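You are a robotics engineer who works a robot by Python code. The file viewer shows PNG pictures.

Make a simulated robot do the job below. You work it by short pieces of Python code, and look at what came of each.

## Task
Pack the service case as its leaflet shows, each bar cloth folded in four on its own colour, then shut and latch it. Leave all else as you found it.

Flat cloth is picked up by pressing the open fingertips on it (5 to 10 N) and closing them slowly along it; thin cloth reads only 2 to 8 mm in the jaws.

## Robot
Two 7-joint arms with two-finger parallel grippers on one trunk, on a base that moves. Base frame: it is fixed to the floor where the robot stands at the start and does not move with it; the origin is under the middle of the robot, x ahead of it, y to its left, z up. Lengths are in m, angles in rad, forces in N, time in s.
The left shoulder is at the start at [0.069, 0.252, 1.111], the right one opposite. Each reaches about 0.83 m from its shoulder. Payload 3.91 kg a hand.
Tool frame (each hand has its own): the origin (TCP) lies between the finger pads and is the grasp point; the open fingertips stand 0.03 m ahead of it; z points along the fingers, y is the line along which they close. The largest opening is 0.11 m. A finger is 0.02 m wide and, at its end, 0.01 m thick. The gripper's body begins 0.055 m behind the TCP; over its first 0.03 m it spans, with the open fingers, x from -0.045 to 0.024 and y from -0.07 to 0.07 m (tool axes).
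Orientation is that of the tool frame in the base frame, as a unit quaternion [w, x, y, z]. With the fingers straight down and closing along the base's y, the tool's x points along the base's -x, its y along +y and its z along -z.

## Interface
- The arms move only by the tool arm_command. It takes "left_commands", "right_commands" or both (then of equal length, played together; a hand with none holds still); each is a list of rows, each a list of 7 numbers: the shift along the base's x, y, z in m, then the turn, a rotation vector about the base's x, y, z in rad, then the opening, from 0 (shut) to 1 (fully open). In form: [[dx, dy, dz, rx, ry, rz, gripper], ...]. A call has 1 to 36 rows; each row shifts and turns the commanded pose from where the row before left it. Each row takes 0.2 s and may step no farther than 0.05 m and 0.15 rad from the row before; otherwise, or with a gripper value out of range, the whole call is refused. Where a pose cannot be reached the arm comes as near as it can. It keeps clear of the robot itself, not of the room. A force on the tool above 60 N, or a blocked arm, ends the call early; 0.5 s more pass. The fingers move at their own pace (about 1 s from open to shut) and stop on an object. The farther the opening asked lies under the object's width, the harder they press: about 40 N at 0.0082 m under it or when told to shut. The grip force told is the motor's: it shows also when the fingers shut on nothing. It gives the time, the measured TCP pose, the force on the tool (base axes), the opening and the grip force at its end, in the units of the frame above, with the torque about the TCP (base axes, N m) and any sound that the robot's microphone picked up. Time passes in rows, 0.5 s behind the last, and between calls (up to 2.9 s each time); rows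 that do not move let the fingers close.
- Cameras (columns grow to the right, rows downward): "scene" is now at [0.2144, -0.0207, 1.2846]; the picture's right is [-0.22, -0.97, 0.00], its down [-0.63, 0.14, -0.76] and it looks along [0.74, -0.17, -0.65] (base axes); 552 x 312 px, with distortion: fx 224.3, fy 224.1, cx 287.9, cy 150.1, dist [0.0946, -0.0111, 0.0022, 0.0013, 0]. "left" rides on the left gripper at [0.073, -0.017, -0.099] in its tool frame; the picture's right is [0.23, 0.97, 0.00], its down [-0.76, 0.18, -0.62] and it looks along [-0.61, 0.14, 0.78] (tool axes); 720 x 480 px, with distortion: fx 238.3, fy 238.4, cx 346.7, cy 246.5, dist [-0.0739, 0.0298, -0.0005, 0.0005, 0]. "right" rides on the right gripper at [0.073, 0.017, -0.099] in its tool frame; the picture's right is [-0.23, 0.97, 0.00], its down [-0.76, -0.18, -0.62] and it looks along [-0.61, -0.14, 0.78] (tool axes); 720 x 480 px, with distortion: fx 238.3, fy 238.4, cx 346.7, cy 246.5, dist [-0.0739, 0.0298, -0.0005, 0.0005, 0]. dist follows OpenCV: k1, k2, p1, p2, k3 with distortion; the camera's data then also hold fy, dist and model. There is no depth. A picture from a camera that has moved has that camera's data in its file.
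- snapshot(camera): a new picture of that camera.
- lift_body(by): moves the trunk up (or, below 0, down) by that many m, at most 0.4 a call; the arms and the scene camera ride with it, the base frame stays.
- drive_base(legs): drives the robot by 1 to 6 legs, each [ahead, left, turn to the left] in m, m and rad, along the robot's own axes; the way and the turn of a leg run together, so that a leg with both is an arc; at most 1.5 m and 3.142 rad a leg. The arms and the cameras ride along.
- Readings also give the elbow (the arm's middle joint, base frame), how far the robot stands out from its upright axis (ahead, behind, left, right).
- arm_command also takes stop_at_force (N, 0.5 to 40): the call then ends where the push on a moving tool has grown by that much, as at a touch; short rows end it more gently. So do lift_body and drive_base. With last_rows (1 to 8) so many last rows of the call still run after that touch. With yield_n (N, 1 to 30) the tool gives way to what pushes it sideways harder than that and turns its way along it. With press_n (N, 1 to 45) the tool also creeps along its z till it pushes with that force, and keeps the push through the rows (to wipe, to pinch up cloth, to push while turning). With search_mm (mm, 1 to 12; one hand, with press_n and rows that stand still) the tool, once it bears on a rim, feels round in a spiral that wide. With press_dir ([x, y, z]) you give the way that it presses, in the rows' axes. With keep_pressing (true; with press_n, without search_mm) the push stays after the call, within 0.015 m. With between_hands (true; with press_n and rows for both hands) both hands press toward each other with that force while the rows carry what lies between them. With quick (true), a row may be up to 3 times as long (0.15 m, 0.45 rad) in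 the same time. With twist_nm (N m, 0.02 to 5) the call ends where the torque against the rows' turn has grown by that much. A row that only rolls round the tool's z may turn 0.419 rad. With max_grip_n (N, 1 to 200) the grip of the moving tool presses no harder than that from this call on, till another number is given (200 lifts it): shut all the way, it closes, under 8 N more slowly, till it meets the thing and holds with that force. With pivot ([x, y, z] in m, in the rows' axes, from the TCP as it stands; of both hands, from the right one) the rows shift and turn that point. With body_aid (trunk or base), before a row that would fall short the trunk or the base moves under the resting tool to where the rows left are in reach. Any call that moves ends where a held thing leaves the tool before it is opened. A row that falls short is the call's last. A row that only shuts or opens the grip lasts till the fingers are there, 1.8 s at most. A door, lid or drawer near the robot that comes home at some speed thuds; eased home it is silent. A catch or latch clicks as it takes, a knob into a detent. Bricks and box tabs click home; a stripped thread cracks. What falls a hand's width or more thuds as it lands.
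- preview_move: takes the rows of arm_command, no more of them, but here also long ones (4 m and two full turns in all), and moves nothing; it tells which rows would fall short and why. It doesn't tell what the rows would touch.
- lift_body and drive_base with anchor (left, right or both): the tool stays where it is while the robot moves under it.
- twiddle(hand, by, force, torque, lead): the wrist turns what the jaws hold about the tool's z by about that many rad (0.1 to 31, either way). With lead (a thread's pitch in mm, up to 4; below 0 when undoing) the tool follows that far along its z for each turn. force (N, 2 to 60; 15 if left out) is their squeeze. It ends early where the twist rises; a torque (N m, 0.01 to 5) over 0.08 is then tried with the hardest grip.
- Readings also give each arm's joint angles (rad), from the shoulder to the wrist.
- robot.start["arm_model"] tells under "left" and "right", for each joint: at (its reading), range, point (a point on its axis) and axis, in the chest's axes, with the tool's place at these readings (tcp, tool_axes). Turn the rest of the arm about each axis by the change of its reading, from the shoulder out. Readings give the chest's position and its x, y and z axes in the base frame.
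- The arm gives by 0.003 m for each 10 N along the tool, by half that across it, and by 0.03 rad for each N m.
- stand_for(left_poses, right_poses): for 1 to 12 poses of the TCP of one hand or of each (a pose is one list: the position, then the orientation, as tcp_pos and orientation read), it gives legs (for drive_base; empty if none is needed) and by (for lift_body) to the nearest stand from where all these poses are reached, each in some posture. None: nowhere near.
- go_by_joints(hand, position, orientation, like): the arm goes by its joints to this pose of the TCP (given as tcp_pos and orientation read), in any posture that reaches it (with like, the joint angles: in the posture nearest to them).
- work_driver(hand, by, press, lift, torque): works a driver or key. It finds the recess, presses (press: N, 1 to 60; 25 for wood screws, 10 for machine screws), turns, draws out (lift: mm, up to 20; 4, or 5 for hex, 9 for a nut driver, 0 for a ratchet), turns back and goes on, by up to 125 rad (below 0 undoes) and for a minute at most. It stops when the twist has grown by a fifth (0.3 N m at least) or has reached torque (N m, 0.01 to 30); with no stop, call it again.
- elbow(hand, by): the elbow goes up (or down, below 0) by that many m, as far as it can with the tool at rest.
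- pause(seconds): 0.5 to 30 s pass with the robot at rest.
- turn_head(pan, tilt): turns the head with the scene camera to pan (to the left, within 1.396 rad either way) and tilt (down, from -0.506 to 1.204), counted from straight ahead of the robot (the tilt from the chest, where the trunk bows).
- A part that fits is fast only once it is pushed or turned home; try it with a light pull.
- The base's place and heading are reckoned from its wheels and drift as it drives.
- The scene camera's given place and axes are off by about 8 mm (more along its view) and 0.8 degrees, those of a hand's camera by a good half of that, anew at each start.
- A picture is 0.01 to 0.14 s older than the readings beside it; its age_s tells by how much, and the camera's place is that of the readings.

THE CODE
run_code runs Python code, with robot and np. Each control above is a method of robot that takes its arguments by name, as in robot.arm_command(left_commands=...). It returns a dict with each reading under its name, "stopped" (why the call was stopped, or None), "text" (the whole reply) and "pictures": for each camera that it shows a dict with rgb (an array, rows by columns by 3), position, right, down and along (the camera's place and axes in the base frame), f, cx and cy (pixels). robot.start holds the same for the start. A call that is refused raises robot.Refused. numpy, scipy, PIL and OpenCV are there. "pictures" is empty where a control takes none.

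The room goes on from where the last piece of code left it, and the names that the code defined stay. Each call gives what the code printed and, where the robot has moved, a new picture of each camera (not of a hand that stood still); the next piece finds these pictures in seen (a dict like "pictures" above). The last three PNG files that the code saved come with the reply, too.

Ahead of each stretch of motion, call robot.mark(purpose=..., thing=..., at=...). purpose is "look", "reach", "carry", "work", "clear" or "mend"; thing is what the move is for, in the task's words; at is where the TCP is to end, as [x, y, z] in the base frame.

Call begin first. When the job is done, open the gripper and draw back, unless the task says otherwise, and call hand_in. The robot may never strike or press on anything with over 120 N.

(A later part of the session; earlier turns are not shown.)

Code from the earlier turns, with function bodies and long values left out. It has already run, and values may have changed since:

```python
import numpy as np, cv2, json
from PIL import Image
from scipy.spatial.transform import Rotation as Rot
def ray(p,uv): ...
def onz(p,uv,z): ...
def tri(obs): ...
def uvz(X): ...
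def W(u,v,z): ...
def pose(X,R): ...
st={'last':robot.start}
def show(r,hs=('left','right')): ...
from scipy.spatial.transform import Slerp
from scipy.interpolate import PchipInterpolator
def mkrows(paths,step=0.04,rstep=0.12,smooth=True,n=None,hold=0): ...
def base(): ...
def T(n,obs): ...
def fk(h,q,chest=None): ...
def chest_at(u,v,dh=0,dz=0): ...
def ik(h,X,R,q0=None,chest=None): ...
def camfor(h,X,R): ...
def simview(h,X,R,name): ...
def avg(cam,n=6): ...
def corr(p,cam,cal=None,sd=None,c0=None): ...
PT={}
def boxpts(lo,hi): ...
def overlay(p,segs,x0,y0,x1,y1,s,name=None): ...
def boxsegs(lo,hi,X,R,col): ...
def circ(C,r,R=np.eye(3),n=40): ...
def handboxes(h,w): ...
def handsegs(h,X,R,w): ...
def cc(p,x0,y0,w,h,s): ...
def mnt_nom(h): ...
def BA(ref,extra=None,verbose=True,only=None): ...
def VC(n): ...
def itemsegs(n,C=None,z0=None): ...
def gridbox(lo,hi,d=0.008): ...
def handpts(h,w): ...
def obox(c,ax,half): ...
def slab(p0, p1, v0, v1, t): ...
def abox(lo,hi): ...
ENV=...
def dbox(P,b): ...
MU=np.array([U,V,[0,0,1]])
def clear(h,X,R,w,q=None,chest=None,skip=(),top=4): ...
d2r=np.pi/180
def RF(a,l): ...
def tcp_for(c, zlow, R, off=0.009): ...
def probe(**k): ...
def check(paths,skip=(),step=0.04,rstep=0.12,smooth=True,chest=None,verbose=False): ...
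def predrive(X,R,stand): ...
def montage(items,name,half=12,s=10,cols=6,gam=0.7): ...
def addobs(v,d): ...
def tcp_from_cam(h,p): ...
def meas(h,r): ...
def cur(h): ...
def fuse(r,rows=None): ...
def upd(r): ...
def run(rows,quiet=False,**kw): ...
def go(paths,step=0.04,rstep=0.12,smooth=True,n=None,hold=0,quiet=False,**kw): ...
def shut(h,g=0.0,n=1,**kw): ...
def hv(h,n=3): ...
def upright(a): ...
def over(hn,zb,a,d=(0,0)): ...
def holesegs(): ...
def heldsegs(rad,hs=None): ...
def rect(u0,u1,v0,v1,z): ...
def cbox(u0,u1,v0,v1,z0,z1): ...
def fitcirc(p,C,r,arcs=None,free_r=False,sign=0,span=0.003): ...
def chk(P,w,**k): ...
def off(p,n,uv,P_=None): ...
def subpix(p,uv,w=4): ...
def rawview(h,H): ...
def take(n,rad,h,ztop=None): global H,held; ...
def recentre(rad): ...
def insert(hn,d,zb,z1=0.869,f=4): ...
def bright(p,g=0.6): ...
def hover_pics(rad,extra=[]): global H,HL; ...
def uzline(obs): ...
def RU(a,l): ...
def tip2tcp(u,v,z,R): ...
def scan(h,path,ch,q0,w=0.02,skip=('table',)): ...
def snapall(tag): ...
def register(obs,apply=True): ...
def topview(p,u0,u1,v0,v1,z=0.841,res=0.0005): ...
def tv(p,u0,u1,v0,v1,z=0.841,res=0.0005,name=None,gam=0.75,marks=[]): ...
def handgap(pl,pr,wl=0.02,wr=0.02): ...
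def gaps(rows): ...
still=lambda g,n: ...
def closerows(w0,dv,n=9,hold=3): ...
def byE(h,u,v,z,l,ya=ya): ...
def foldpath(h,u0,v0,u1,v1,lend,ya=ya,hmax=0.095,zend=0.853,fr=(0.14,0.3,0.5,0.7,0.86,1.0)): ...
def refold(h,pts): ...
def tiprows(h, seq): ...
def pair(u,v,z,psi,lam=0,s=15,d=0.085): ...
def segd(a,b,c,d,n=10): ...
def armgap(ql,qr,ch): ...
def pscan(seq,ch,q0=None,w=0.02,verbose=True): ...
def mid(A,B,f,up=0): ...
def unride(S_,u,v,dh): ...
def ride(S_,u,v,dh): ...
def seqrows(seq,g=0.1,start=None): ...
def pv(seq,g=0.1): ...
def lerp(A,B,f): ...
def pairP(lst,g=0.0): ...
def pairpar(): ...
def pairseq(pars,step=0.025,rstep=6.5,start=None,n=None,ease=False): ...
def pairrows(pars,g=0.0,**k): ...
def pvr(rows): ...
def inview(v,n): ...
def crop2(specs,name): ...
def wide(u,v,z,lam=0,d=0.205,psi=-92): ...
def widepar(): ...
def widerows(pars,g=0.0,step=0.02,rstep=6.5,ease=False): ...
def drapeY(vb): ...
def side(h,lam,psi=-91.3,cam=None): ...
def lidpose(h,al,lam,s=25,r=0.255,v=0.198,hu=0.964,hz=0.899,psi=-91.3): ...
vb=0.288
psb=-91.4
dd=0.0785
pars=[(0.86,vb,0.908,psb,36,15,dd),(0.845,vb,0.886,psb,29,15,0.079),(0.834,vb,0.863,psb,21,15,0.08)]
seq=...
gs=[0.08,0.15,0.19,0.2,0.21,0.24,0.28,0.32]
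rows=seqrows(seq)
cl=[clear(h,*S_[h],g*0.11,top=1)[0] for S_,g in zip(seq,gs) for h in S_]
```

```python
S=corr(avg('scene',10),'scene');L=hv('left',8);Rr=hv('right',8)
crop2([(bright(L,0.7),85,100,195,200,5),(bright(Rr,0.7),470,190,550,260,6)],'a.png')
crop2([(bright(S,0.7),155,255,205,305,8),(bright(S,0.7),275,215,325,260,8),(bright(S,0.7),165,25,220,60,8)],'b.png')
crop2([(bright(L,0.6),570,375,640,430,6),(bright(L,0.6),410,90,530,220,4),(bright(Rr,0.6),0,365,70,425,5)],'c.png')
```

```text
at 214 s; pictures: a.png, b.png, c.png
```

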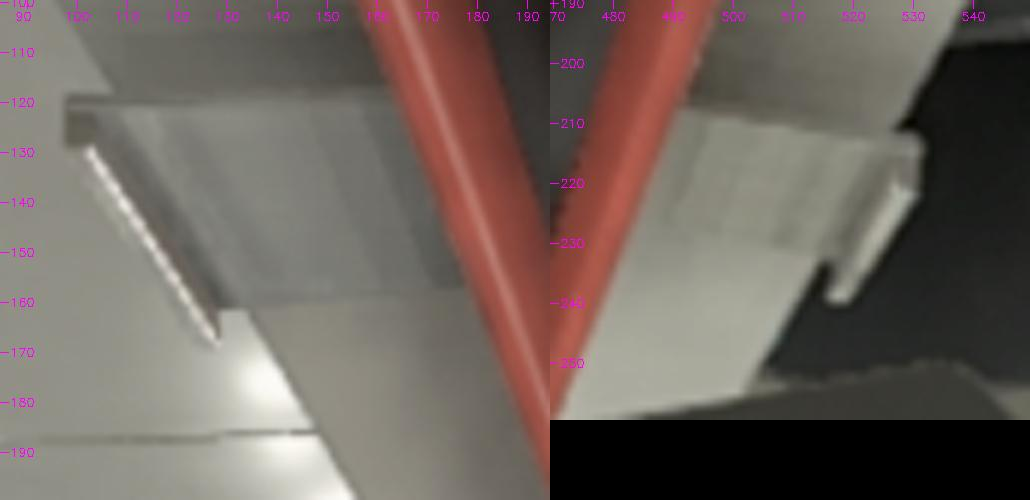

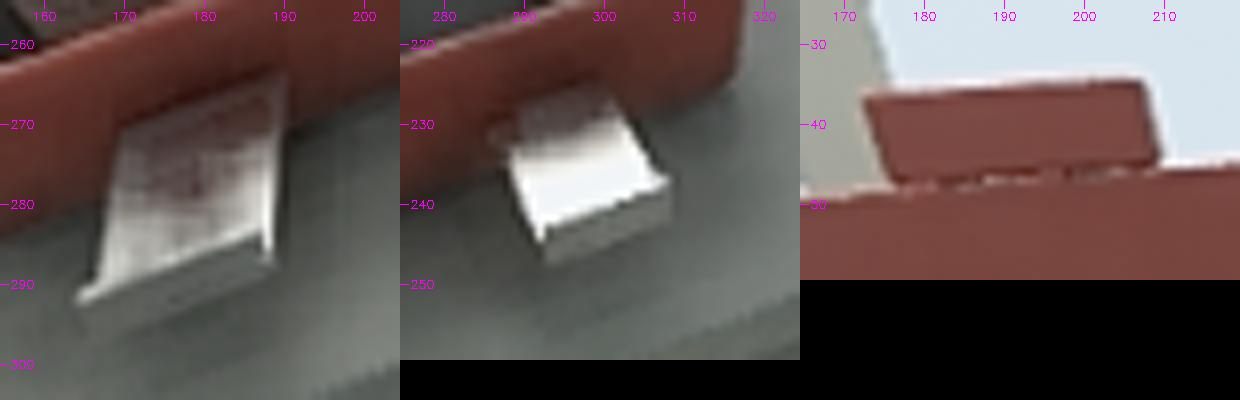

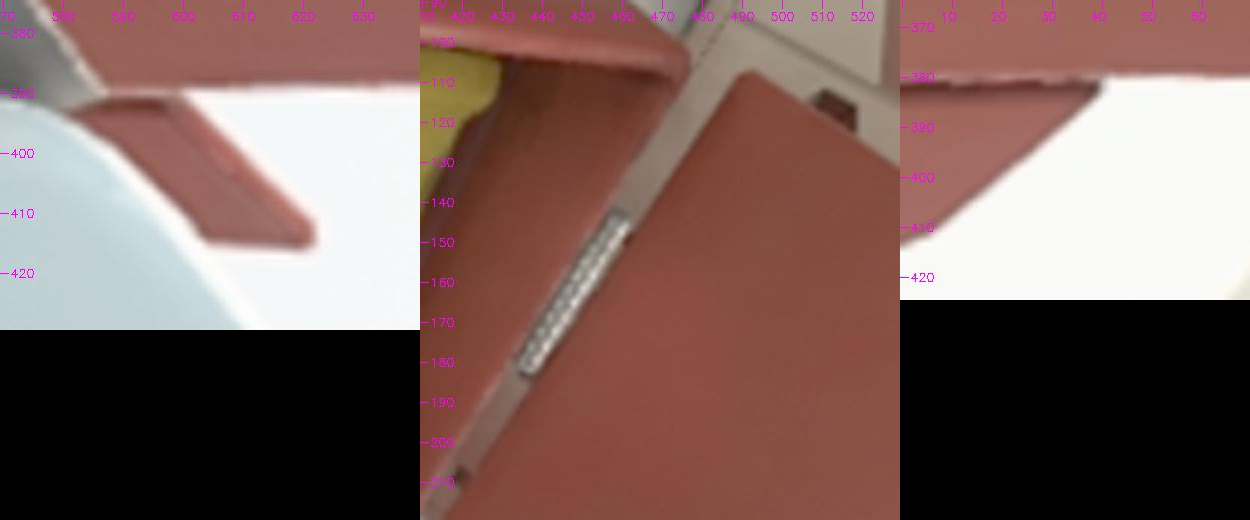

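```python
T={'lipL':[(L,(101,129)),(S,(164.3,292)),(Rr,(516.5,239.5))],'lipR':[(L,(128,168.5)),(S,(187,283)),(Rr,(528,221))],'tipBL':[(L,(97.5,118.5)),(S,(166.5,297))],'tipBR':[(Rr,(531.5,213)),(S,(188.7,287.5))],
'tabTL':[(S,(172.3,36.7)),(L,(621.5,415))],'tabBL':[(S,(176,47.8)),(L,(598.5,390.5))],'tabTR':[(S,(207.3,34.2)),(L,(604,414.5)),(Rr,(7,410))],'tabBR':[(S,(209.7,45.3)),(L,(581,393.5)),(Rr,(40,382))]}
for k,o in T.items():
    X,e=tri(o);print(k,uvz(X),e)
def onu(p,uv,u):
    o,v=ray(p,uv);o_,v_=uvz(o),MU@v;return o_+v_*(u-o_[0])/v_[0]
print('rootL',onu(S,(169.5,270.5),0.7115),onu(S,(190,263.5),0.7105),'rootR',onu(S,(287,229),0.7075),onu(S,(300,224.5),0.707))
for uv in[(292.5,243.3),(308,237)]: print([uvz(onz(S,uv,z)).round(4) for z in(0.87,0.875,0.88)])
print([ (k,ENV[k][0].round(4),ENV[k][2].round(4)) for k in('cF','cB','lid','tab')],ENV['cF'][1][0])
for n in['lidTR','lidTL','lidBR','lidBL']: print(n,uvz(PT[n]))
overlay(bright(S,0.7),[],0,0,552,312,2,'a.png')
# hinge barrels
crop2([(bright(S,0.6),145,140,240,175,6),(bright(Rr,0.6),130,0,290,220,3)],'b.png')
```

```text
lipL [0.6744 0.3276 0.8855] [2.5, 1.4, 1.4]
lipR [0.6738 0.2963 0.885 ] [1.9, 1.2, 1.1]
tipBL [0.6703 0.3277 0.8745] [2.1, 0.8]
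tipBR [0.6703 0.2971 0.8735] [0.1, 0.0]
tabTL [1.0381 0.2336 1.1598] [0.1, 0.4]
tabBL [1.0344 0.2336 1.1404] [0.5, 1.4]
tabTR [1.0302 0.2026 1.1584] [18.6, 27.6, 103.3]
tabBR [1.0234 0.202  1.1401] [17.6, 24.3, 72.1]
rootL [0.7115 0.3267 0.8709] [0.7105 0.2951 0.8695] rootR [0.7075 0.1135 0.8669] [0.707  0.0851 0.8669]
[array([0.6747, 0.1151, 0.87  ]), array([0.6722, 0.1161, 0.875 ]), array([0.6697, 0.1172, 0.88  ])]
[array([0.6752, 0.0824, 0.87  ]), array([0.6727, 0.0838, 0.875 ]), array([0.6702, 0.0852, 0.88  ])]
[('cF', array([0.7134, 0.208 , 0.8685]), array([0.0032, 0.1645, 0.0285])), ('cB', array([0.9561, 0.2022, 0.8685]), array([0.003 , 0.1645, 0.0285])), ('lid', array([1.0024, 0.2006, 1.022 ]), array([0.1246, 0.1655, 0.004 ])), ('tab', array([1.0394, 0.2013, 1.1515]), array([0.012 , 0.0355, 0.004 ]))] [ 0.9997 -0.0238  0.    ]
lidTR [1.0301 0.0351 1.1391]
lidTL [1.0376 0.3635 1.1387]
lidBR [0.9635 0.0369 0.9018]
lidBL [0.9712 0.3643 0.9037]
at 214 s; pictures: a.png, b.png
```

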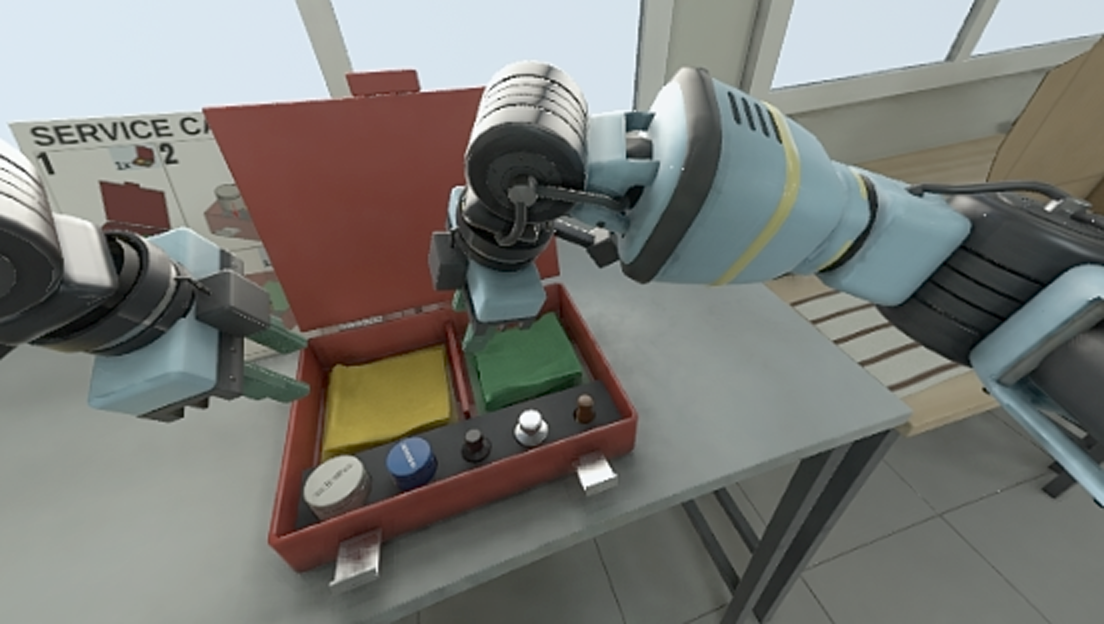

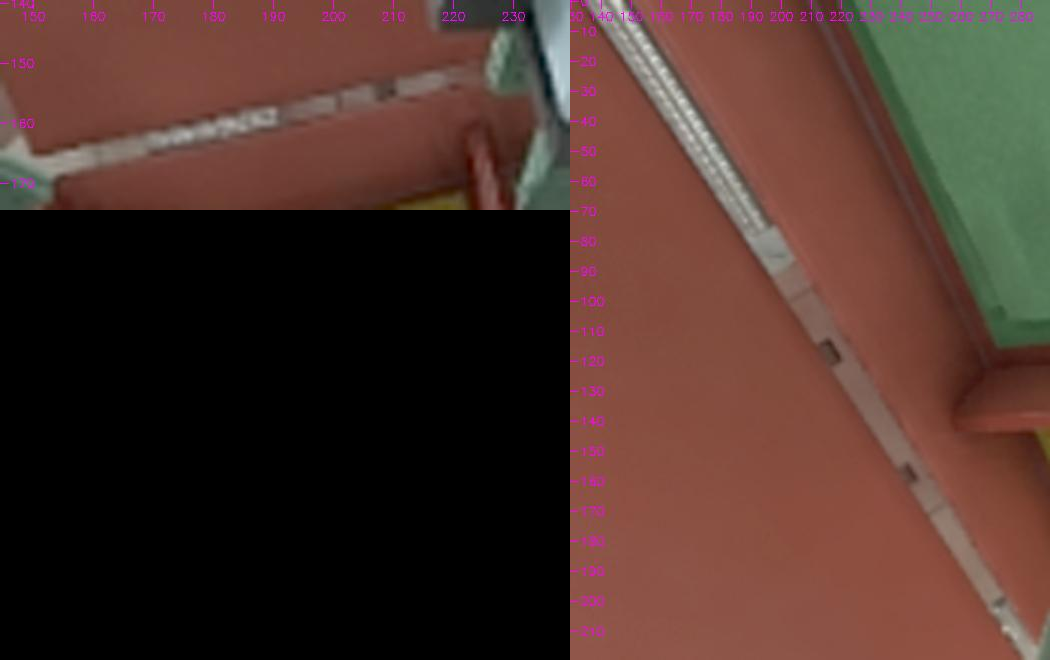

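```python
l=st['last'];print(uvz(np.array(l['chest position'])),np.degrees(np.arcsin(-l['chest axes'][0][2])),l['trunk travel left (down, up)'],base())
print(robot.start['chest position'],np.degrees(np.arcsin(-robot.start['chest axes'][0][2])))
HU,HZ,RT_=0.964,0.898,0.272;VT=0.199;psl=-91.4
def Rside(h,lam,s):
    e=W(np.cos(psl*d2r),np.sin(psl*d2r),0);return Rot.from_rotvec(e*lam*d2r).as_matrix()@(RU(psl,s) if h=='left' else RF(psl,-s))
def lidp(al,lam,D,e,s=25,h='left'):
    a,l_=al*d2r,lam*d2r;E=np.array([HU-RT_*np.cos(a),HZ+RT_*np.sin(a)])+0.004*np.array([np.sin(a),np.cos(a)])
    f=np.array([np.sin(l_),-np.cos(l_)]);n=np.array([np.cos(l_),np.sin(l_)]);T=E+f*D-n*e
    R=Rside(h,lam,s);return (tip2tcp(T[0],VT+0.0238*(1.035-T[0]),T[1],R),R)
print('tab end model',HU-RT_*np.cos(105.5*d2r)+0.004,HZ+RT_*np.sin(105.5*d2r))
path=[lidp(105.5,25,-0.02,0.005),lidp(105.5,25,0.016,0.008),lidp(90,30,0.016,0.012),lidp(70,36,0.016,0),lidp(45,42,0.015,-0.012),lidp(20,47,0.013,-0.014),lidp(0,50,0.012,-0.014)]
scan('left',path,None,l['left_joint angles'],w=0.036,skip=('table','lid','tab'))
print(pv([{'left':p} for p in path]))
print('latches')
for h,v,lam,s in[('left',0.312,45,0),('left',0.312,45,25),('left',0.312,45,45),('left',0.10,45,25),('right',0.10,45,25),('right',0.10,45,40),('right',0.10,45,0)]:
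    R=Rside(h,lam,s);print(h,v,lam,s);scan(h,[(tip2tcp(0.66,v,0.853,R),R),(tip2tcp(0.70,v,0.893,R),R)],None,l[h+'_joint angles'],w=0.0)
```

```text
[0.3186 0.2453 1.1199] 29.00592088964245 [-0.375, 0.139] (array([0.2653, 0.252 ]), np.float64(-0.14813245429393573))
[0.0514, -0.0003, 1.1202] 28.966620490250858
tab end model 1.0406888382932857 1.1601074832727454
    left [ 2.41 -0.1  -0.94  0.19  1.29 -1.42 -1.23] 0.006 0.03 elb [0.66 0.39 1.24] wr [0.94 0.3  1.35] [(0.028, 'fing', 'lid'), (0.084, 'body', 'tab')]
    left [ 2.34 -0.11 -0.75  0.19  1.08 -1.38 -1.26] 0.006 0.03 elb [0.67 0.39 1.22] wr [0.95 0.3  1.32] [(0.005, 'fing', 'tab'), (0.049, 'body', 'tab')]
    left [ 2.08  0.16 -0.77  1.12  1.04 -1.61 -0.81] 0.0 0.0 elb [0.7  0.48 1.13] wr [0.87 0.3  1.32] [(0.044, 'fing', 'tab'), (0.094, 'body', 'tab')]
    left [ 1.95  0.27 -0.77  1.63  0.99 -1.72 -0.55] 0.0 0.0 elb [0.7  0.51 1.09] wr [0.77 0.3  1.3 ] [(0.123, 'fing', 'tab'), (0.16, 'body', 'tab')]
    left [ 1.8   0.34 -0.82  2.1   0.87 -1.8  -0.3 ] 0.0 0.0 elb [0.7  0.54 1.04] wr [0.66 0.3  1.24] [(0.14, 'fore', 'table'), (0.147, 'upper', 'cL')]
    left [ 1.59  0.39 -1.04  2.41  0.57 -1.79 -0.15] 0.0 0.0 elb [0.67 0.55 0.97] wr [0.59 0.3  1.13] [(0.074, 'fore', 'table'), (0.076, 'fing', 'cF')]
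    left [ 1.4   0.47 -1.28  2.44  0.21 -1.64 -0.11] 0.0 0.0 elb [0.63 0.58 0.92] wr [0.56 0.3  1.03] [(0.015, 'upper', 'table'), (0.025, 'fore', 'table')]
left hand would fall short: row 1, 2 (row 1: the arm is stretched; short by 0.014 m and 0.017 rad; another posture of the arm reaches the last pose; with body_aid the robot looks for a place from which the rows are in reach)
latches
left 0.312 45 0
    left [ 2.01  0.35 -1.98  2.51  0.63 -1.94  0.72] 0.009 0.03 elb [0.7  0.53 1.08] wr [0.51 0.3  1.01] [(0.046, 'fing', 'cF'), (0.052, 'fing', 'foam')]
    left [ 2.2   0.46 -1.95  2.51  0.75 -1.77  0.64] 0.001 0.0 elb [0.7  0.57 1.14] wr [0.55 0.31 1.05] [(0.031, 'fing', 'white'), (0.033, 'fing', 'foam')]
left 0.312 45 25
    left [ 2.42  0.44 -2.57  2.51  0.06 -1.14  1.03] 0.047 0.05 elb [0.68 0.58 1.19] wr [0.56 0.39 0.97] [(0.043, 'fing', 'cF'), (0.049, 'fing', 'foam')]
    left [ 2.68  0.52 -2.57  2.51  0.24 -0.9   0.96] 0.03 0.07 elb [0.65 0.6  1.26] wr [0.6  0.4  1.03] [(0.028, 'fing', 'white'), (0.029, 'fing', 'foam')]
left 0.312 45 45
    left [ 2.28  0.97 -2.57  2.51 -0.52 -0.68  0.91] 0.014 0.05 elb [0.61 0.73 1.13] wr [0.57 0.48 0.95] [(0.015, 'cam', 'table'), (0.041, 'fing', 'cF')]
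    left [ 2.51  0.98 -2.57  2.51 -0.27 -0.57  0.86] 0.006 0.02 elb [0.6  0.73 1.17] wr [0.6  0.47 1.  ] [(0.026, 'fing', 'foam'), (0.026, 'fing', 'white')]
left 0.1 45 25
    left [ 1.67  0.13 -1.67  2.17  0.27 -1.64  0.32] 0.0 0.0 elb [0.68 0.46 0.97] wr [0.52 0.2  0.99] [(0.038, 'fing', 'cF'), (0.044, 'fing', 'foam')]
    left [ 1.75  0.18 -1.56  2.14  0.4  -1.59  0.24] 0.0 0.0 elb [0.69 0.48 1.  ] wr [0.56 0.2  1.03] [(0.025, 'fing', 'foam'), (0.041, 'fing', 'cR')]
right 0.1 45 25
    right [ 0.4  -0.21 -0.11  2.51 -2.83  1.71  1.43] 0.008 0.02 elb [0.3  0.07 0.78] wr [0.53 0.01 0.99] [(0.038, 'fing', 'cF'), (0.044, 'fing', 'foam')]
    right [ 0.61 -0.22 -0.12  2.47 -2.86  1.85  1.52] 0.0 0.0 elb [0.37 0.06 0.79] wr [0.56 0.01 1.03] [(0.025, 'fing', 'foam'), (0.036, 'fing', 'cR')]
right 0.1 45 40
    right [ 1.33  1.11 -1.32  2.44 -2.56  0.61  2.7 ] 0.0 0.0 elb [ 0.39 -0.31  1.  ] wr [ 0.54 -0.04  0.97] [(0.03, 'cam', 'table'), (0.036, 'fing', 'cF')]
    right [ 1.5   1.07 -1.3   2.38 -2.32  0.65  2.61] 0.0 0.0 elb [ 0.42 -0.3   1.01] wr [ 0.58 -0.04  1.01] [(0.023, 'fing', 'foam'), (0.03, 'fing', 'cR')]
right 0.1 45 0
    right [ 1.42  0.58 -1.39  2.51 -2.86  1.87  3.  ] 0.003 0.03 elb [ 0.51 -0.2   0.93] wr [0.51 0.1  1.01] [(0.041, 'fing', 'cF'), (0.047, 'fing', 'foam')]
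    right [ 1.51  0.55 -1.29  2.45 -2.74  1.86  2.95] 0.0 0.0 elb [ 0.53 -0.19  0.96] wr [0.54 0.1  1.05] [(0.029, 'fing', 'foam'), (0.04, 'fing', 'cR')]
at 214 s; pictures: scene
```

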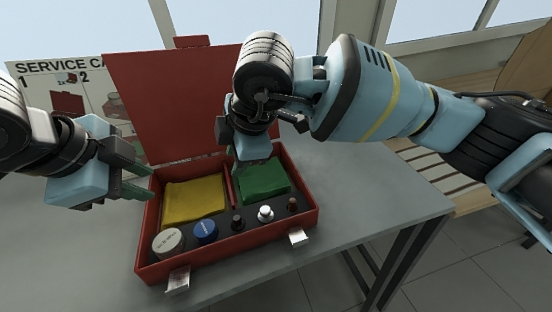

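```python
robot.mark(purpose='reach',thing='lid of the service case',at=[float(x) for x in path[1][0]])
r=upd(robot.lift_body(by=0.11));show(r)
l=st['last'];print(uvz(np.array(l['chest position'])),np.degrees(np.arcsin(-l['chest axes'][0][2])),l['trunk travel left (down, up)'],base())
scan('left',path,None,l['left_joint angles'],w=0.036,skip=('table','lid','tab'))
print(pv([{'left':p} for p in path]))
```

```text
t 216.2 stopped: None
left uvz [0.8098 0.3389 1.1178] z-ax [ 0.3374 -0.2651 -0.9032] y-ax [ 0.9343 -0.0232  0.3559] F [0.7 0.4 1. ] T [-0.02  0.02 -0.01] w 0.0352 gf 0.0
   q [1.524, 0.672, -1.012, 1.852, 1.211, -1.602, -0.464] elbow [0.6236 0.6497 1.1686]
right uvz [0.8061 0.1779 1.1157] z-ax [ 0.3582  0.2516 -0.8991] y-ax [-0.931   0.0243 -0.3641] F [ 0.1 -0.2  0.5] T [-0.01  0.01 -0.01] w 0.0349 gf 0.1
   q [1.625, 0.276, -1.141, 1.557, -1.963, 1.525, 2.574] elbow [ 0.5697 -0.1081  1.1813]
  > stops so far: 1
[0.2756 0.2517 1.238 ] 14.122744547564432 [-0.485, 0.029] (array([0.2654, 0.252 ]), np.float64(-0.14813245429393573))
    left [ 1.94 -0.11 -0.86  0.19  1.16 -1.23 -1.3 ] 0.009 0.04 elb [0.64 0.39 1.29] wr [0.93 0.3  1.35] [(0.028, 'fing', 'lid'), (0.084, 'body', 'tab')]
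    left [ 1.88 -0.12 -0.68  0.19  0.98 -1.18 -1.33] 0.013 0.06 elb [0.65 0.39 1.28] wr [0.94 0.3  1.31] [(0.005, 'fing', 'tab'), (0.049, 'body', 'tab')]
    left [ 1.59  0.13 -0.73  1.07  0.89 -1.44 -0.92] 0.0 0.0 elb [0.66 0.47 1.18] wr [0.87 0.3  1.32] [(0.044, 'fing', 'tab'), (0.094, 'body', 'tab')]
    left [ 1.41  0.25 -0.75  1.61  0.79 -1.55 -0.68] 0.0 0.0 elb [0.65 0.52 1.12] wr [0.77 0.3  1.3 ] [(0.123, 'fing', 'tab'), (0.16, 'body', 'tab')]
    left [ 1.2   0.34 -0.84  2.04  0.58 -1.59 -0.49] 0.0 0.0 elb [0.61 0.55 1.06] wr [0.66 0.3  1.24] [(0.165, 'fore', 'table'), (0.175, 'fing', 'black')]
    left [ 0.94  0.43 -1.03  2.23  0.23 -1.47 -0.38] 0.0 0.0 elb [0.56 0.58 1.  ] wr [0.59 0.3  1.13] [(0.086, 'fing', 'black'), (0.093, 'fing', 'blue')]
    left [ 0.76  0.47 -1.15  2.14 -0.05 -1.24 -0.32] 0.0 0.0 elb [0.51 0.6  0.97] wr [0.56 0.3  1.03] [(0.026, 'fing', 'foam'), (0.031, 'fing', 'black')]
left hand would fall short: row 1, 2 (row 1: the arm is stretched; short by 0.02 m and 0.017 rad; another posture of the arm reaches the last pose; with body_aid the robot looks for a place from which the rows are in reach)
at 216 s; pictures: scene, right, left
```

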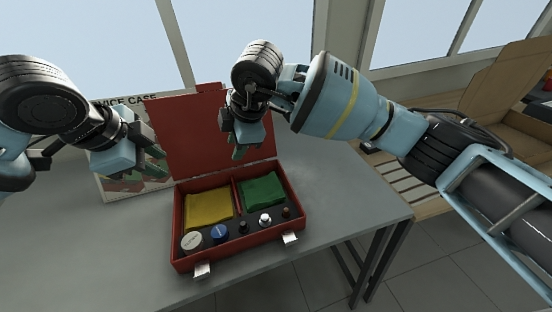

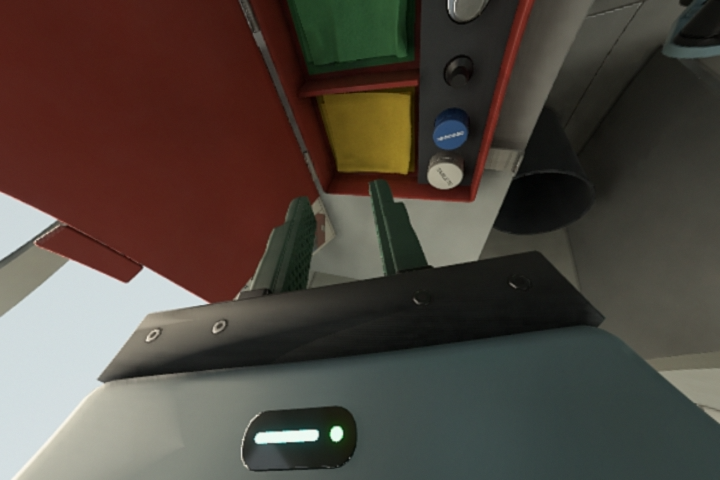

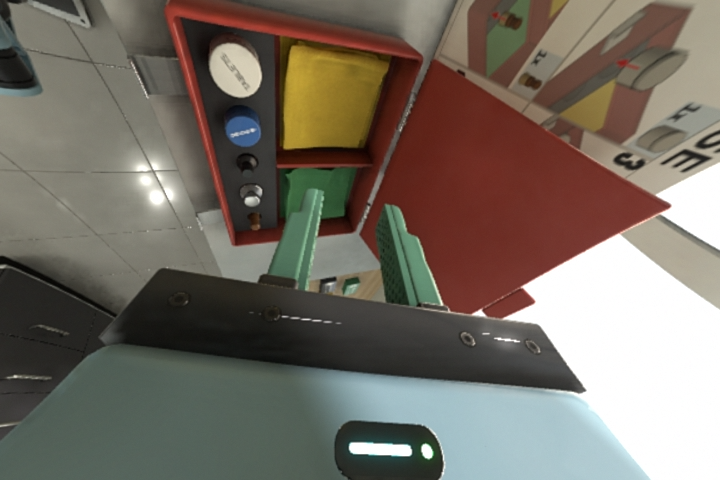

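```python
S=corr(avg('scene',6),'scene');L=hv('left',6);Rr=hv('right',6)
crop2([(bright(L,0.7),470,275,550,330,7),(bright(Rr,0.7),25,210,155,295,5)],'a.png')
for lam in(33,37,41):
    for s in(20,28,35):
        X,R=lidp(105.5,lam,0.02,0.018,s);q,e1,e2=ik('left',X,R,np.array([1.6,0.15,-0.75,1.1,0.9,-1.44,-0.9]));print(lam,s,q.round(2),round(e1,3))
```

```text
33 20 [ 1.79 -0.08 -0.78  0.41  0.88 -1.17 -1.19] 0.0
33 28 [ 1.74 -0.02 -0.7   0.48  0.96 -1.16 -1.28] 0.0
33 35 [ 1.71  0.   -0.62  0.48  1.05 -1.14 -1.39] 0.0
37 20 [ 1.72 -0.01 -0.8   0.61  0.83 -1.17 -1.11] 0.0
37 28 [ 1.67  0.03 -0.72  0.64  0.93 -1.13 -1.22] 0.0
37 35 [ 1.65  0.05 -0.65  0.63  1.03 -1.1  -1.35] 0.0
41 20 [ 1.67  0.03 -0.82  0.73  0.78 -1.14 -1.06] 0.0
41 28 [ 1.63  0.07 -0.74  0.75  0.89 -1.09 -1.19] 0.0
41 35 [ 1.6   0.08 -0.66  0.73  1.   -1.06 -1.33] 0.0
at 216 s; pictures: a.png
```

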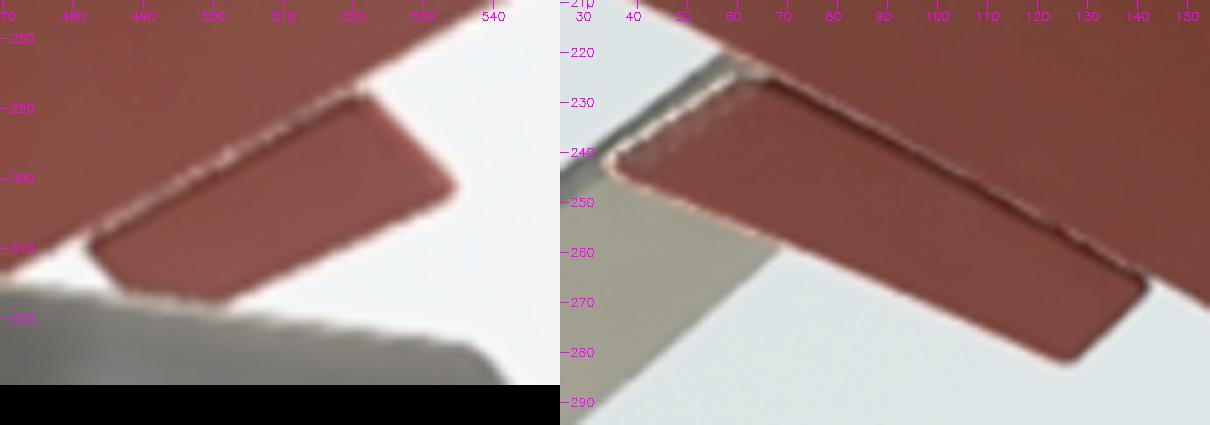

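```python
for k,o in {'TL':[(L,(533.5,303)),(Rr,(126,282.5))],'BL':[(L,(520,288.5)),(Rr,(142,267.5))],'BR':[(L,(482.5,310.5)),(Rr,(66,226))]}.items():
    X,e=tri(o);print(k,uvz(X),e)
w5=0.05/0.11
# left: over the tab, then down so that the tab is between the open fingers
A1=lidp(105.5,38,-0.06,0.0,22);A2=lidp(105.5,38,-0.012,0.014,22);A3=lidp(105.5,38,0.02,0.016,22)
Xm=W(0.90,0.285,1.195)
# right: wait beside the right latch, slanted from the right
RW=Rside('right',42,25);XW=tip2tcp(0.655,0.05,0.93,RW)
P={'left':[(Xm,Rside('left',31,19),w5),(*A1,w5),(*A2,w5),(*A3,w5)],
   'right':[(W(0.76,0.10,1.085),Rside('right',27,18),0.2),(W(0.70,0.055,1.02),Rside('right',34,22),0.1),(XW+W(0.01,0,0.015),Rside('right',40,24),0.03),(XW,RW,0.03)]}
rows=mkrows(P,step=0.035);print(gaps(rows));pvr(rows);check(P,step=0.035)
for p in(A1,A2,A3): print(uvz(p[0]),clear('left',*p,0.05,top=3))
for h,v,lam,s in[('left',0.312,48,0),('left',0.312,48,22),('right',0.10,48,25),('right',0.10,48,15)]:
    R=Rside(h,lam,s);print(h,v,lam,s);scan(h,[(tip2tcp(0.66,v,0.853,R),R),(tip2tcp(0.70,v,0.893,R),R)],None,st['last'][h+'_joint angles'],w=0.0)
```

```text
TL [1.0376 0.2336 1.1618] [0.6, 0.7]
BL [1.0328 0.2338 1.1432] [0.1, 0.2]
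BR [1.0307 0.1678 1.1435] [1.0, 2.0]
[(0.121, 0.281), (0.135, 0.303), (0.155, 0.326), (0.178, 0.349), (0.2, 0.373), (0.222, 0.401), (0.253, 0.434), (0.289, 0.472), (0.321, 0.507), (0.346, 0.535), (0.366, 0.556)]
11 rows: every row is in reach
left 11 rows; ik err 0.0 q [ 1.76  0.06 -1.04  0.63  1.07 -1.08 -1.08] [(0.002, 'fing', 'lid', 10), (0.004, 'fing', 'tab', 10), (0.173, 'body', 'lid', 0)]
right 11 rows; ik err 0.0 q [ 0.91  1.06 -1.15  2.34 -2.59  0.85  2.64] [(0.055, 'fing', 'cF', 10), (0.055, 'fing', 'cR', 10), (0.141, 'fing', 'brush', 4), (0.165, 'fing', 'steel', 2), (0.178, 'fing', 'lid', 0)]
[0.9868 0.2114 1.2282] [(0.057, 'fing', 'tab'), (0.064, 'fing', 'lid'), (0.126, 'body', 'tab')]
[1.0053 0.211  1.1818] [(0.01, 'fing', 'tab'), (0.027, 'fing', 'lid'), (0.078, 'body', 'tab')]
[1.0234 0.2105 1.1553] [(0.002, 'fing', 'lid'), (0.004, 'fing', 'tab'), (0.047, 'body', 'tab')]
left 0.312 48 0
    left [ 1.01  0.56 -1.65  2.22 -0.11 -1.75  0.14] 0.0 0.0 elb [0.55 0.62 1.02] wr [0.5  0.32 1.  ] [(0.046, 'fing', 'cF'), (0.052, 'fing', 'foam')]
    left [ 1.1   0.58 -1.55  2.23  0.03 -1.74  0.07] 0.0 0.0 elb [0.57 0.62 1.04] wr [0.54 0.32 1.04] [(0.032, 'fing', 'white'), (0.033, 'fing', 'foam')]
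left 0.312 48 22
    left [ 0.73  0.83 -1.37  2.29 -0.2  -1.13 -0.03] 0.0 0.0 elb [0.48 0.7  1.02] wr [0.51 0.4  0.99] [(0.043, 'fing', 'cF'), (0.049, 'fing', 'foam')]
    left [ 0.86  0.84 -1.31  2.3  -0.   -1.15 -0.1 ] 0.0 0.0 elb [0.51 0.7  1.04] wr [0.55 0.4  1.03] [(0.028, 'fing', 'white'), (0.029, 'fing', 'foam')]
right 0.1 48 25
    right [ 0.37  0.68 -0.77  2.17 -2.86  0.84  2.3 ] 0.0 0.0 elb [ 0.29 -0.2   0.97] wr [0.51 0.01 0.99] [(0.038, 'fing', 'cF'), (0.044, 'fing', 'foam')]
    right [ 0.52  0.65 -0.76  2.15 -2.74  0.94  2.27] 0.0 0.0 elb [ 0.33 -0.2   0.97] wr [0.55 0.01 1.03] [(0.025, 'fing', 'foam'), (0.036, 'fing', 'cR')]
right 0.1 48 15
    right [-0.06 -0.27 -0.05  2.2  -2.86  1.15  1.15] 0.006 0.08 elb [0.21 0.1  0.92] wr [0.5  0.03 0.99] [(0.039, 'fing', 'cF'), (0.045, 'fing', 'foam')]
    right [ 0.62  0.62 -0.86  2.18 -2.86  1.14  2.42] 0.004 0.06 elb [ 0.35 -0.19  0.98] wr [0.55 0.04 1.04] [(0.026, 'fing', 'foam'), (0.039, 'fing', 'cR')]
at 216 s; pictures: scene
```

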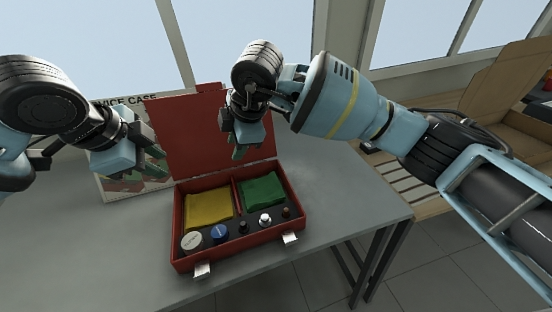

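```python
for a,lam in[(0,50),(15,50),(30,50),(10,55)]:
    R=RF(a,lam);print(a,lam);scan('right',[(tip2tcp(0.66,0.10,0.853,R),R),(tip2tcp(0.70,0.10,0.893,R),R)],None,np.array([1.5,0.5,-1.5,2.2,-2.2,1.5,2.0]),w=0.0)
w5=0.058/0.11
A1=lidp(105.5,38,-0.06,0.004,22);A2=lidp(105.5,38,-0.012,0.018,22);A3=lidp(105.5,38,0.021,0.02,22)
RW=RF(12,50);XW=tip2tcp(0.645,0.065,0.90,RW)
R0=cur('right')[1];sl=Slerp([0,1],Rot.from_matrix([R0,RW]))
P={'left':[(Xm,Rside('left',31,19),w5),(*A1,w5),(*A2,w5),(*A3,w5)],
   'right':[(W(0.76,0.11,1.08),sl(0.3).as_matrix(),0.2),(W(0.685,0.07,1.0),sl(0.68).as_matrix(),0.08),(XW+W(0.008,0,0.018),sl(0.92).as_matrix(),0.0),(XW,RW,0.0)]}
rows=mkrows(P,step=0.035);print(gaps(rows));pvr(rows);check(P,step=0.035)
print(uvz(A3[0]),clear('left',*A3,0.058,top=3))
```

```text
0 50
    right [ 1.9   0.11 -2.57  2.18 -2.86  1.4   2.52] 0.004 0.04 elb [ 0.59 -0.07  1.24] wr [0.5  0.11 1.  ] [(0.041, 'fing', 'cF'), (0.047, 'fing', 'foam')]
    right [ 2.03  0.16 -2.54  2.17 -2.85  1.27  2.47] 0.0 0.0 elb [ 0.58 -0.08  1.28] wr [0.53 0.1  1.03] [(0.028, 'fing', 'foam'), (0.039, 'fing', 'cR')]
15 50
    right [-0.09 -0.4   0.01  2.2  -2.86  1.11 -0.77] 0.008 0.11 elb [0.2  0.14 0.93] wr [0.49 0.03 0.98] [(0.039, 'fing', 'cF'), (0.045, 'fing', 'foam')]
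    right [ 1.03  0.75 -1.33  2.18 -2.86  1.14  1.05] 0.007 0.09 elb [ 0.42 -0.23  1.05] wr [0.55 0.05 1.05] [(0.026, 'fing', 'foam'), (0.035, 'fing', 'cR')]
30 50
    right [ 0.44  0.7  -0.84  2.18 -2.86  0.9   0.43] 0.0 0.0 elb [ 0.3  -0.21  0.97] wr [0.51 0.02 0.99] [(0.037, 'fing', 'cF'), (0.043, 'fing', 'foam')]
    right [ 0.59  0.67 -0.82  2.16 -2.73  1.    0.4 ] 0.0 0.0 elb [ 0.34 -0.2   0.98] wr [0.55 0.02 1.03] [(0.025, 'fing', 'foam'), (0.03, 'fing', 'cR')]
10 55
    right [ 1.92  0.09 -2.57  2.19 -2.86  1.38  2.43] 0.017 0.19 elb [ 0.59 -0.06  1.24] wr [0.5  0.11 1.  ] [(0.04, 'fing', 'cF'), (0.046, 'fing', 'foam')]
    right [ 2.06  0.13 -2.57  2.18 -2.86  1.23  2.41] 0.011 0.14 elb [ 0.58 -0.07  1.29] wr [0.53 0.1  1.04] [(0.026, 'fing', 'foam'), (0.037, 'fing', 'cR')]
[(0.11, 0.267), (0.116, 0.277), (0.131, 0.29), (0.141, 0.305), (0.154, 0.319), (0.169, 0.335), (0.191, 0.354), (0.209, 0.375), (0.232, 0.399), (0.259, 0.425), (0.288, 0.452), (0.311, 0.479), (0.326, 0.503), (0.339, 0.524), (0.352, 0.543), (0.368, 0.562)]
16 rows: right hand would fall short: row 14, 15, 16 (row 14: joint 5 at its end (1 is at the shoulder); short by 0.008 m and 0.035 rad; another posture of the arm reaches the last pose; with body_aid the robot looks for a place from which the rows are in reach)
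left 16 rows; ik err 0.0 q [ 1.75  0.07 -1.04  0.67  1.06 -1.08 -1.06] [(0.004, 'fing', 'tab', 15), (0.006, 'fing', 'lid', 15), (0.173, 'body', 'lid', 0)]
right 16 rows; ik err 0.009 q [-0.01  0.03 -0.14  2.37 -2.86  1.25 -0.22] [(0.052, 'fing', 'table', 15), (0.053, 'fing', 'cF', 14), (0.054, 'fing', 'cR', 13), (0.126, 'fing', 'brush', 6), (0.157, 'fing', 'steel', 3)]
[1.0209 0.2106 1.1521] [(0.004, 'fing', 'tab'), (0.006, 'fing', 'lid'), (0.046, 'body', 'tab')]
at 216 s; pictures: scene
```

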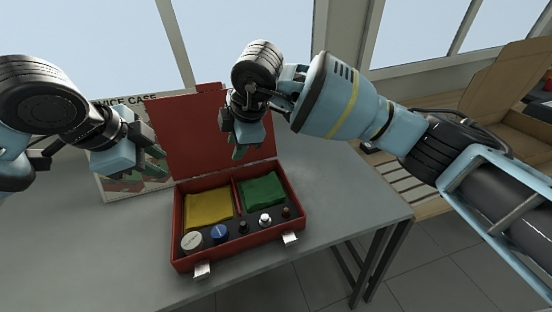

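```python
RW=Rside('right',38,32);XW=tip2tcp(0.675,-0.02,0.955,RW)
P={'left':[(Xm,Rside('left',31,19),w5),(*A1,w5),(*A2,w5)],
   'right':[(W(0.76,0.07,1.085),Rside('right',27,21),0.2),(W(0.69,-0.01,1.015),Rside('right',34,28),0.08),(XW,RW,0.0)]}
rows=mkrows(P,step=0.035);check(P,step=0.035)
if pvr(rows):
    robot.mark(purpose='reach',thing='lid of the service case',at=[float(x) for x in A3[0]])
    r=run(rows)
    S=corr(avg('scene',4),'scene');L=hv('left',4)
    tabc=np.array([W(1.0376,0.2336,1.1618),W(1.036,0.166,1.1618),W(1.0307,0.166,1.1435),W(1.0328,0.2338,1.1432),W(1.0376,0.2336,1.1618)])
    overlay(bright(L,0.8),[(tabc,(0,255,255))],230,90,490,330,3.5,'a.png')
```

```text
left 9 rows; ik err 0.0 q [ 1.76  0.13 -1.05  0.83  1.05 -1.16 -0.96] [(0.01, 'fing', 'tab', 8), (0.031, 'fing', 'lid', 8), (0.172, 'body', 'lid', 0)]
right 9 rows; ik err 0.0 q [ 0.96  1.24 -1.04  2.17 -1.91  0.64  2.11] [(0.089, 'fing', 'cF', 8), (0.089, 'fing', 'cR', 8), (0.152, 'fing', 'brush', 3), (0.173, 'fing', 'steel', 1), (0.178, 'fing', 'lid', 0)]
9 rows: every row is in reach
t 218.8 stopped: None
left uvz [1.004  0.2087 1.181 ] z-ax [ 0.5648 -0.3888 -0.7279] y-ax [ 0.7846 -0.0204  0.6196] F [-0.3  1.2  0.4] T [0.01 0.   0.01] w 0.0585 gf 0.1
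   q [1.756, 0.11, -1.014, 0.808, 1.023, -1.164, -0.983] elbow [0.6634 0.4634 1.2256]
right uvz [ 0.6564 -0.0345  0.9762] z-ax [ 0.5324  0.5132 -0.6732] y-ax [-0.7913  0.0192 -0.6111] F [ 0.5 -0.5 -0.5] T [ 0.01 -0.02  0.  ] w 0.0 gf 29.0
   q [0.918, 1.239, -0.99, 2.182, -1.908, 0.658, 2.114] elbow [ 0.3093 -0.3163  1.1399]
  > left joints allow a turn about the tool's z of: [2.094, -4.189]
  > right joints allow a turn about the tool's z of: [0.873, -5.236]
  > stops so far: 1
   est left [1.0033 0.2099 1.1799] meanF 
   est right [ 0.6578 -0.0357  0.9752] meanF
at 219 s; pictures: scene, right, left, a.png
```

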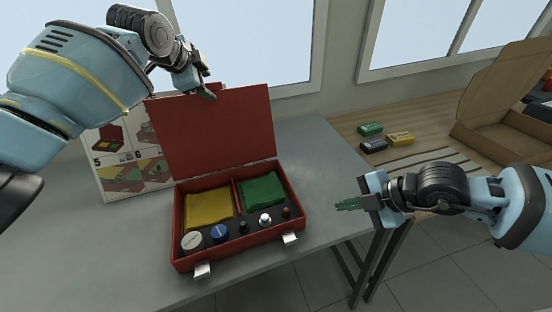

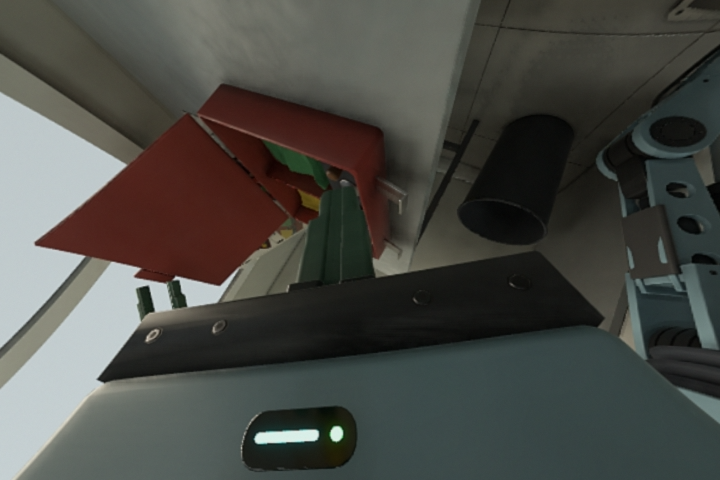

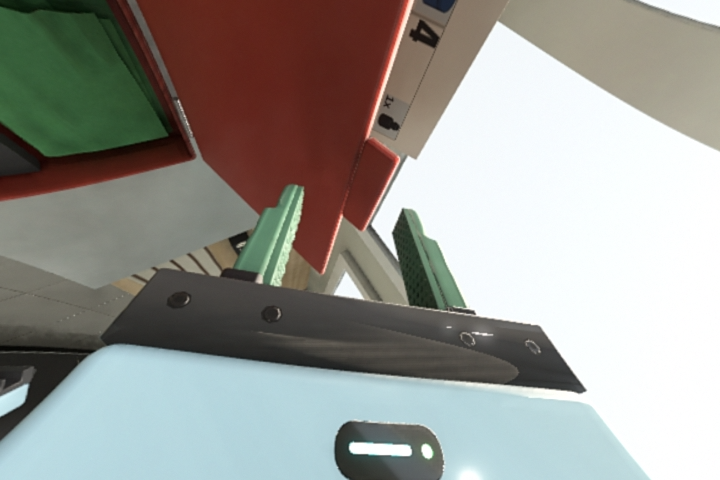

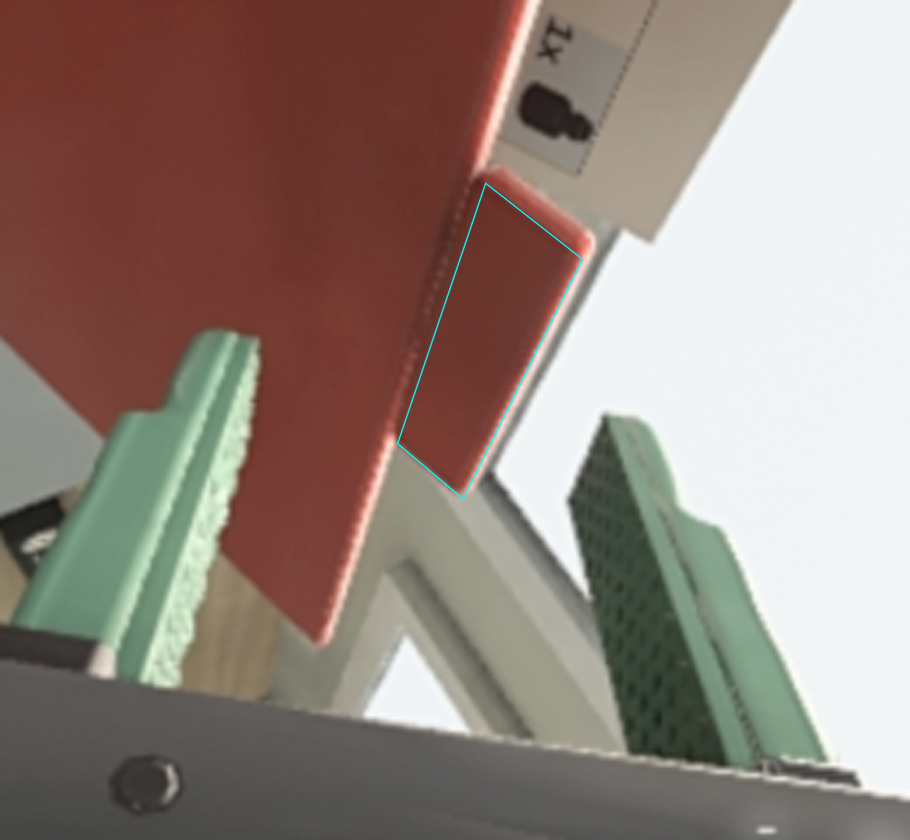

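```python
KF=np.array([(105.5,38,0.021,0.020,0.058),(100,38,0.020,0.021,0.050),(90,39,0.018,0.016,0.038),(80,40,0.017,0.011,0.030),(60,42,0.016,0.0,0.030),(40,45,0.015,-0.012,0.030),(20,48,0.013,-0.012,0.030),(6,50,0.012,-0.012,0.030),(-3,50,0.012,-0.012,0.030)])
KI=PchipInterpolator(KF[::-1,0],KF[::-1,1:])
def lidrows(als,pre=[]):
    seq=[{'left':p} for p,w in pre];ws=[w for p,w in pre]
    for a in als:
        lam,D,e,w=KI(a);seq.append({'left':lidp(a,lam,D,e,22)});ws.append(w)
    rows=seqrows(seq)
    for x,w in zip(rows['left'],ws): x[6]=float(w/0.11)
    return rows,seq
als1=[105.5,103.5,101,98,94,89,84]
als2=[78,71,64,57,50,43,36,29,22,16,11,7.5,5,3.2,2,1,0,-1]
pre=[(lidp(105.5,38,0.003,0.019,22),0.058),(lidp(105.5,38,0.015,0.02,22),0.058)]
rowsA,seqA=lidrows(als1+als2,pre);pvr(rowsA)
scan('left',[s['left'] for s in seqA[::4]+seqA[-1:]],None,st['last']['left_joint angles'],w=0.03,skip=('lid','tab'))
rows,seq=lidrows(als1,pre)
print([round(np.linalg.norm(w[:3]),3) for w in rowsA['left']])
```

```text
27 rows: every row is in reach
    left [ 1.74  0.1  -1.01  0.77  1.03 -1.14 -1.01] 0.0 0.0 elb [0.66 0.46 1.22] wr [0.9  0.28 1.31] [(0.012, 'fing', 'lid'), (0.064, 'body', 'tab')]
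    left [ 1.71  0.14 -1.03  0.89  1.   -1.15 -0.94] 0.0 0.0 elb [0.66 0.47 1.21] wr [0.89 0.28 1.3 ] [(0.001, 'fing', 'lid'), (0.063, 'body', 'tab')]
    left [ 1.63  0.31 -1.04  1.38  0.92 -1.31 -0.66] 0.0 0.0 elb [0.66 0.53 1.19] wr [0.81 0.29 1.3 ] [(0.072, 'fing', 'tab'), (0.123, 'body', 'tab')]
    left [ 1.49  0.43 -1.07  1.9   0.76 -1.46 -0.35] 0.0 0.0 elb [0.65 0.57 1.15] wr [0.7  0.29 1.27] [(0.18, 'fing', 'tab'), (0.21, 'fing', 'black')]
    left [ 1.28  0.48 -1.22  2.2   0.42 -1.51 -0.15] 0.0 0.0 elb [0.62 0.59 1.08] wr [0.6  0.29 1.17] [(0.12, 'fing', 'black'), (0.124, 'fing', 'blue')]
    left [ 1.09  0.5  -1.41  2.19  0.06 -1.4  -0.06] 0.0 0.0 elb [0.58 0.6  1.03] wr [0.56 0.29 1.07] [(0.051, 'fing', 'black'), (0.055, 'fing', 'foam')]
    left [ 1.04  0.51 -1.44  2.14 -0.01 -1.34 -0.04] 0.0 0.0 elb [0.57 0.6  1.02] wr [0.55 0.29 1.04] [(0.03, 'fing', 'foam'), (0.034, 'fing', 'black')]
    left [ 1.03  0.51 -1.45  2.13 -0.03 -1.32 -0.03] 0.0 0.0 elb [0.56 0.6  1.02] wr [0.55 0.29 1.03] [(0.024, 'fing', 'foam'), (0.028, 'fing', 'black')]
[np.float64(0.015), np.float64(0.012), np.float64(0.006), np.float64(0.01), np.float64(0.012), np.float64(0.014), np.float64(0.018), np.float64(0.022), np.float64(0.022), np.float64(0.026), np.float64(0.03), np.float64(0.03), np.float64(0.029), np.float64(0.028), np.float64(0.029), np.float64(0.033), np.float64(0.033), np.float64(0.033), np.float64(0.028), np.float64(0.024), np.float64(0.017), np.float64(0.012), np.float64(0.009), np.float64(0.006), np.float64(0.005), np.float64(0.005), np.float64(0.005)]
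at 219 s; pictures: scene
```

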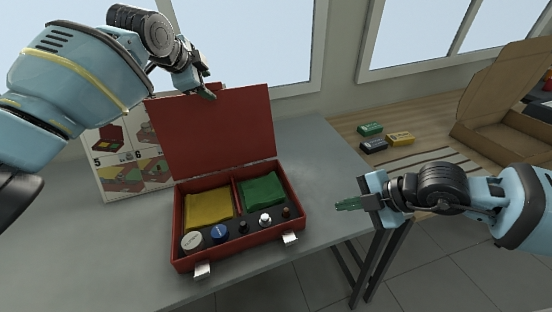

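```python
robot.mark(purpose='work',thing='lid of the service case',at=[float(x) for x in seqA[-1]['left'][0]])
r=run(rows)
```

```text
t 221.1 stopped: None
left uvz [0.9204 0.2109 1.1719] z-ax [ 0.5821 -0.3895 -0.7138] y-ax [ 0.7707 -0.0154  0.637 ] F [ 0.3 -0.6  0.5] T [ 0.02 -0.02 -0.04] w 0.032 gf 0.0
   q [1.646, 0.312, -1.063, 1.391, 0.93, -1.3, -0.634] elbow [0.6612 0.5306 1.1909]
  > left joints allow a turn about the tool's z of: [2.443, -4.189]
  > stops so far: 1
   est left [0.9202 0.2114 1.171 ] meanF
at 221 s; pictures: scene, left
```

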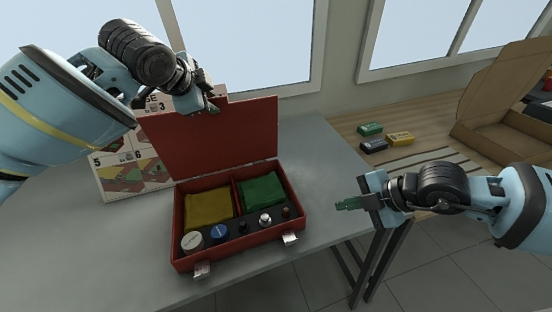

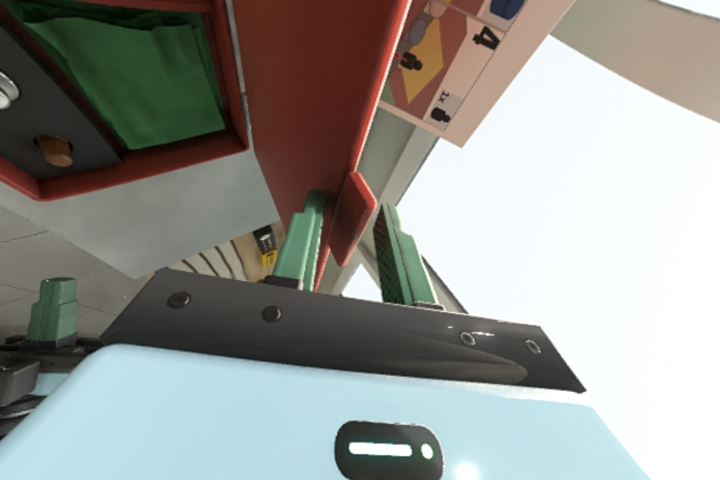

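```python
rows,seq=lidrows(als2)
r=run(rows);print(r['text'][-300:])
S=corr(avg('scene',4),'scene');L=hv('left',4);Rr=hv('right',4)
crop2([(bright(L,0.7),230,110,470,320,3),(bright(Rr,0.7),320,90,440,270,3.5)],'a.png')
```

```text
t 225.3 stopped: None
left uvz [0.6887 0.2205 0.9165] z-ax [ 0.7003 -0.3942 -0.5951] y-ax [ 0.6427 -0.0147  0.766 ] F [-0.7  0.1 -0.3] T [-0.04  0.03  0.03] w 0.0301 gf 0.0
   q [1.072, 0.513, -1.499, 2.119, -0.019, -1.307, 0.014] elbow [0.573  0.6041 1.0261]
  > left joints allow a turn about the tool's z of: [4.189, -2.967]
  > stops so far: 1
   est left [0.6886 0.2192 0.916 ] meanF 
avel left (down, up): [-0.485, 0.029]
robot x, y, heading: [0.3327, 0.1525, -0.478]
stands out: [0.463, 0.28, 0.451, 0.633]
chest position: [0.3424, 0.1484, 1.236]
chest axes: [[0.8634, -0.4411, -0.2448], [0.455, 0.8905, 0.0], [0.218, -0.1113, 0.9696]]
head pan, tilt: [-0.225, 0.705]
stops so far: 1
at 225 s; pictures: scene, left, a.png
```

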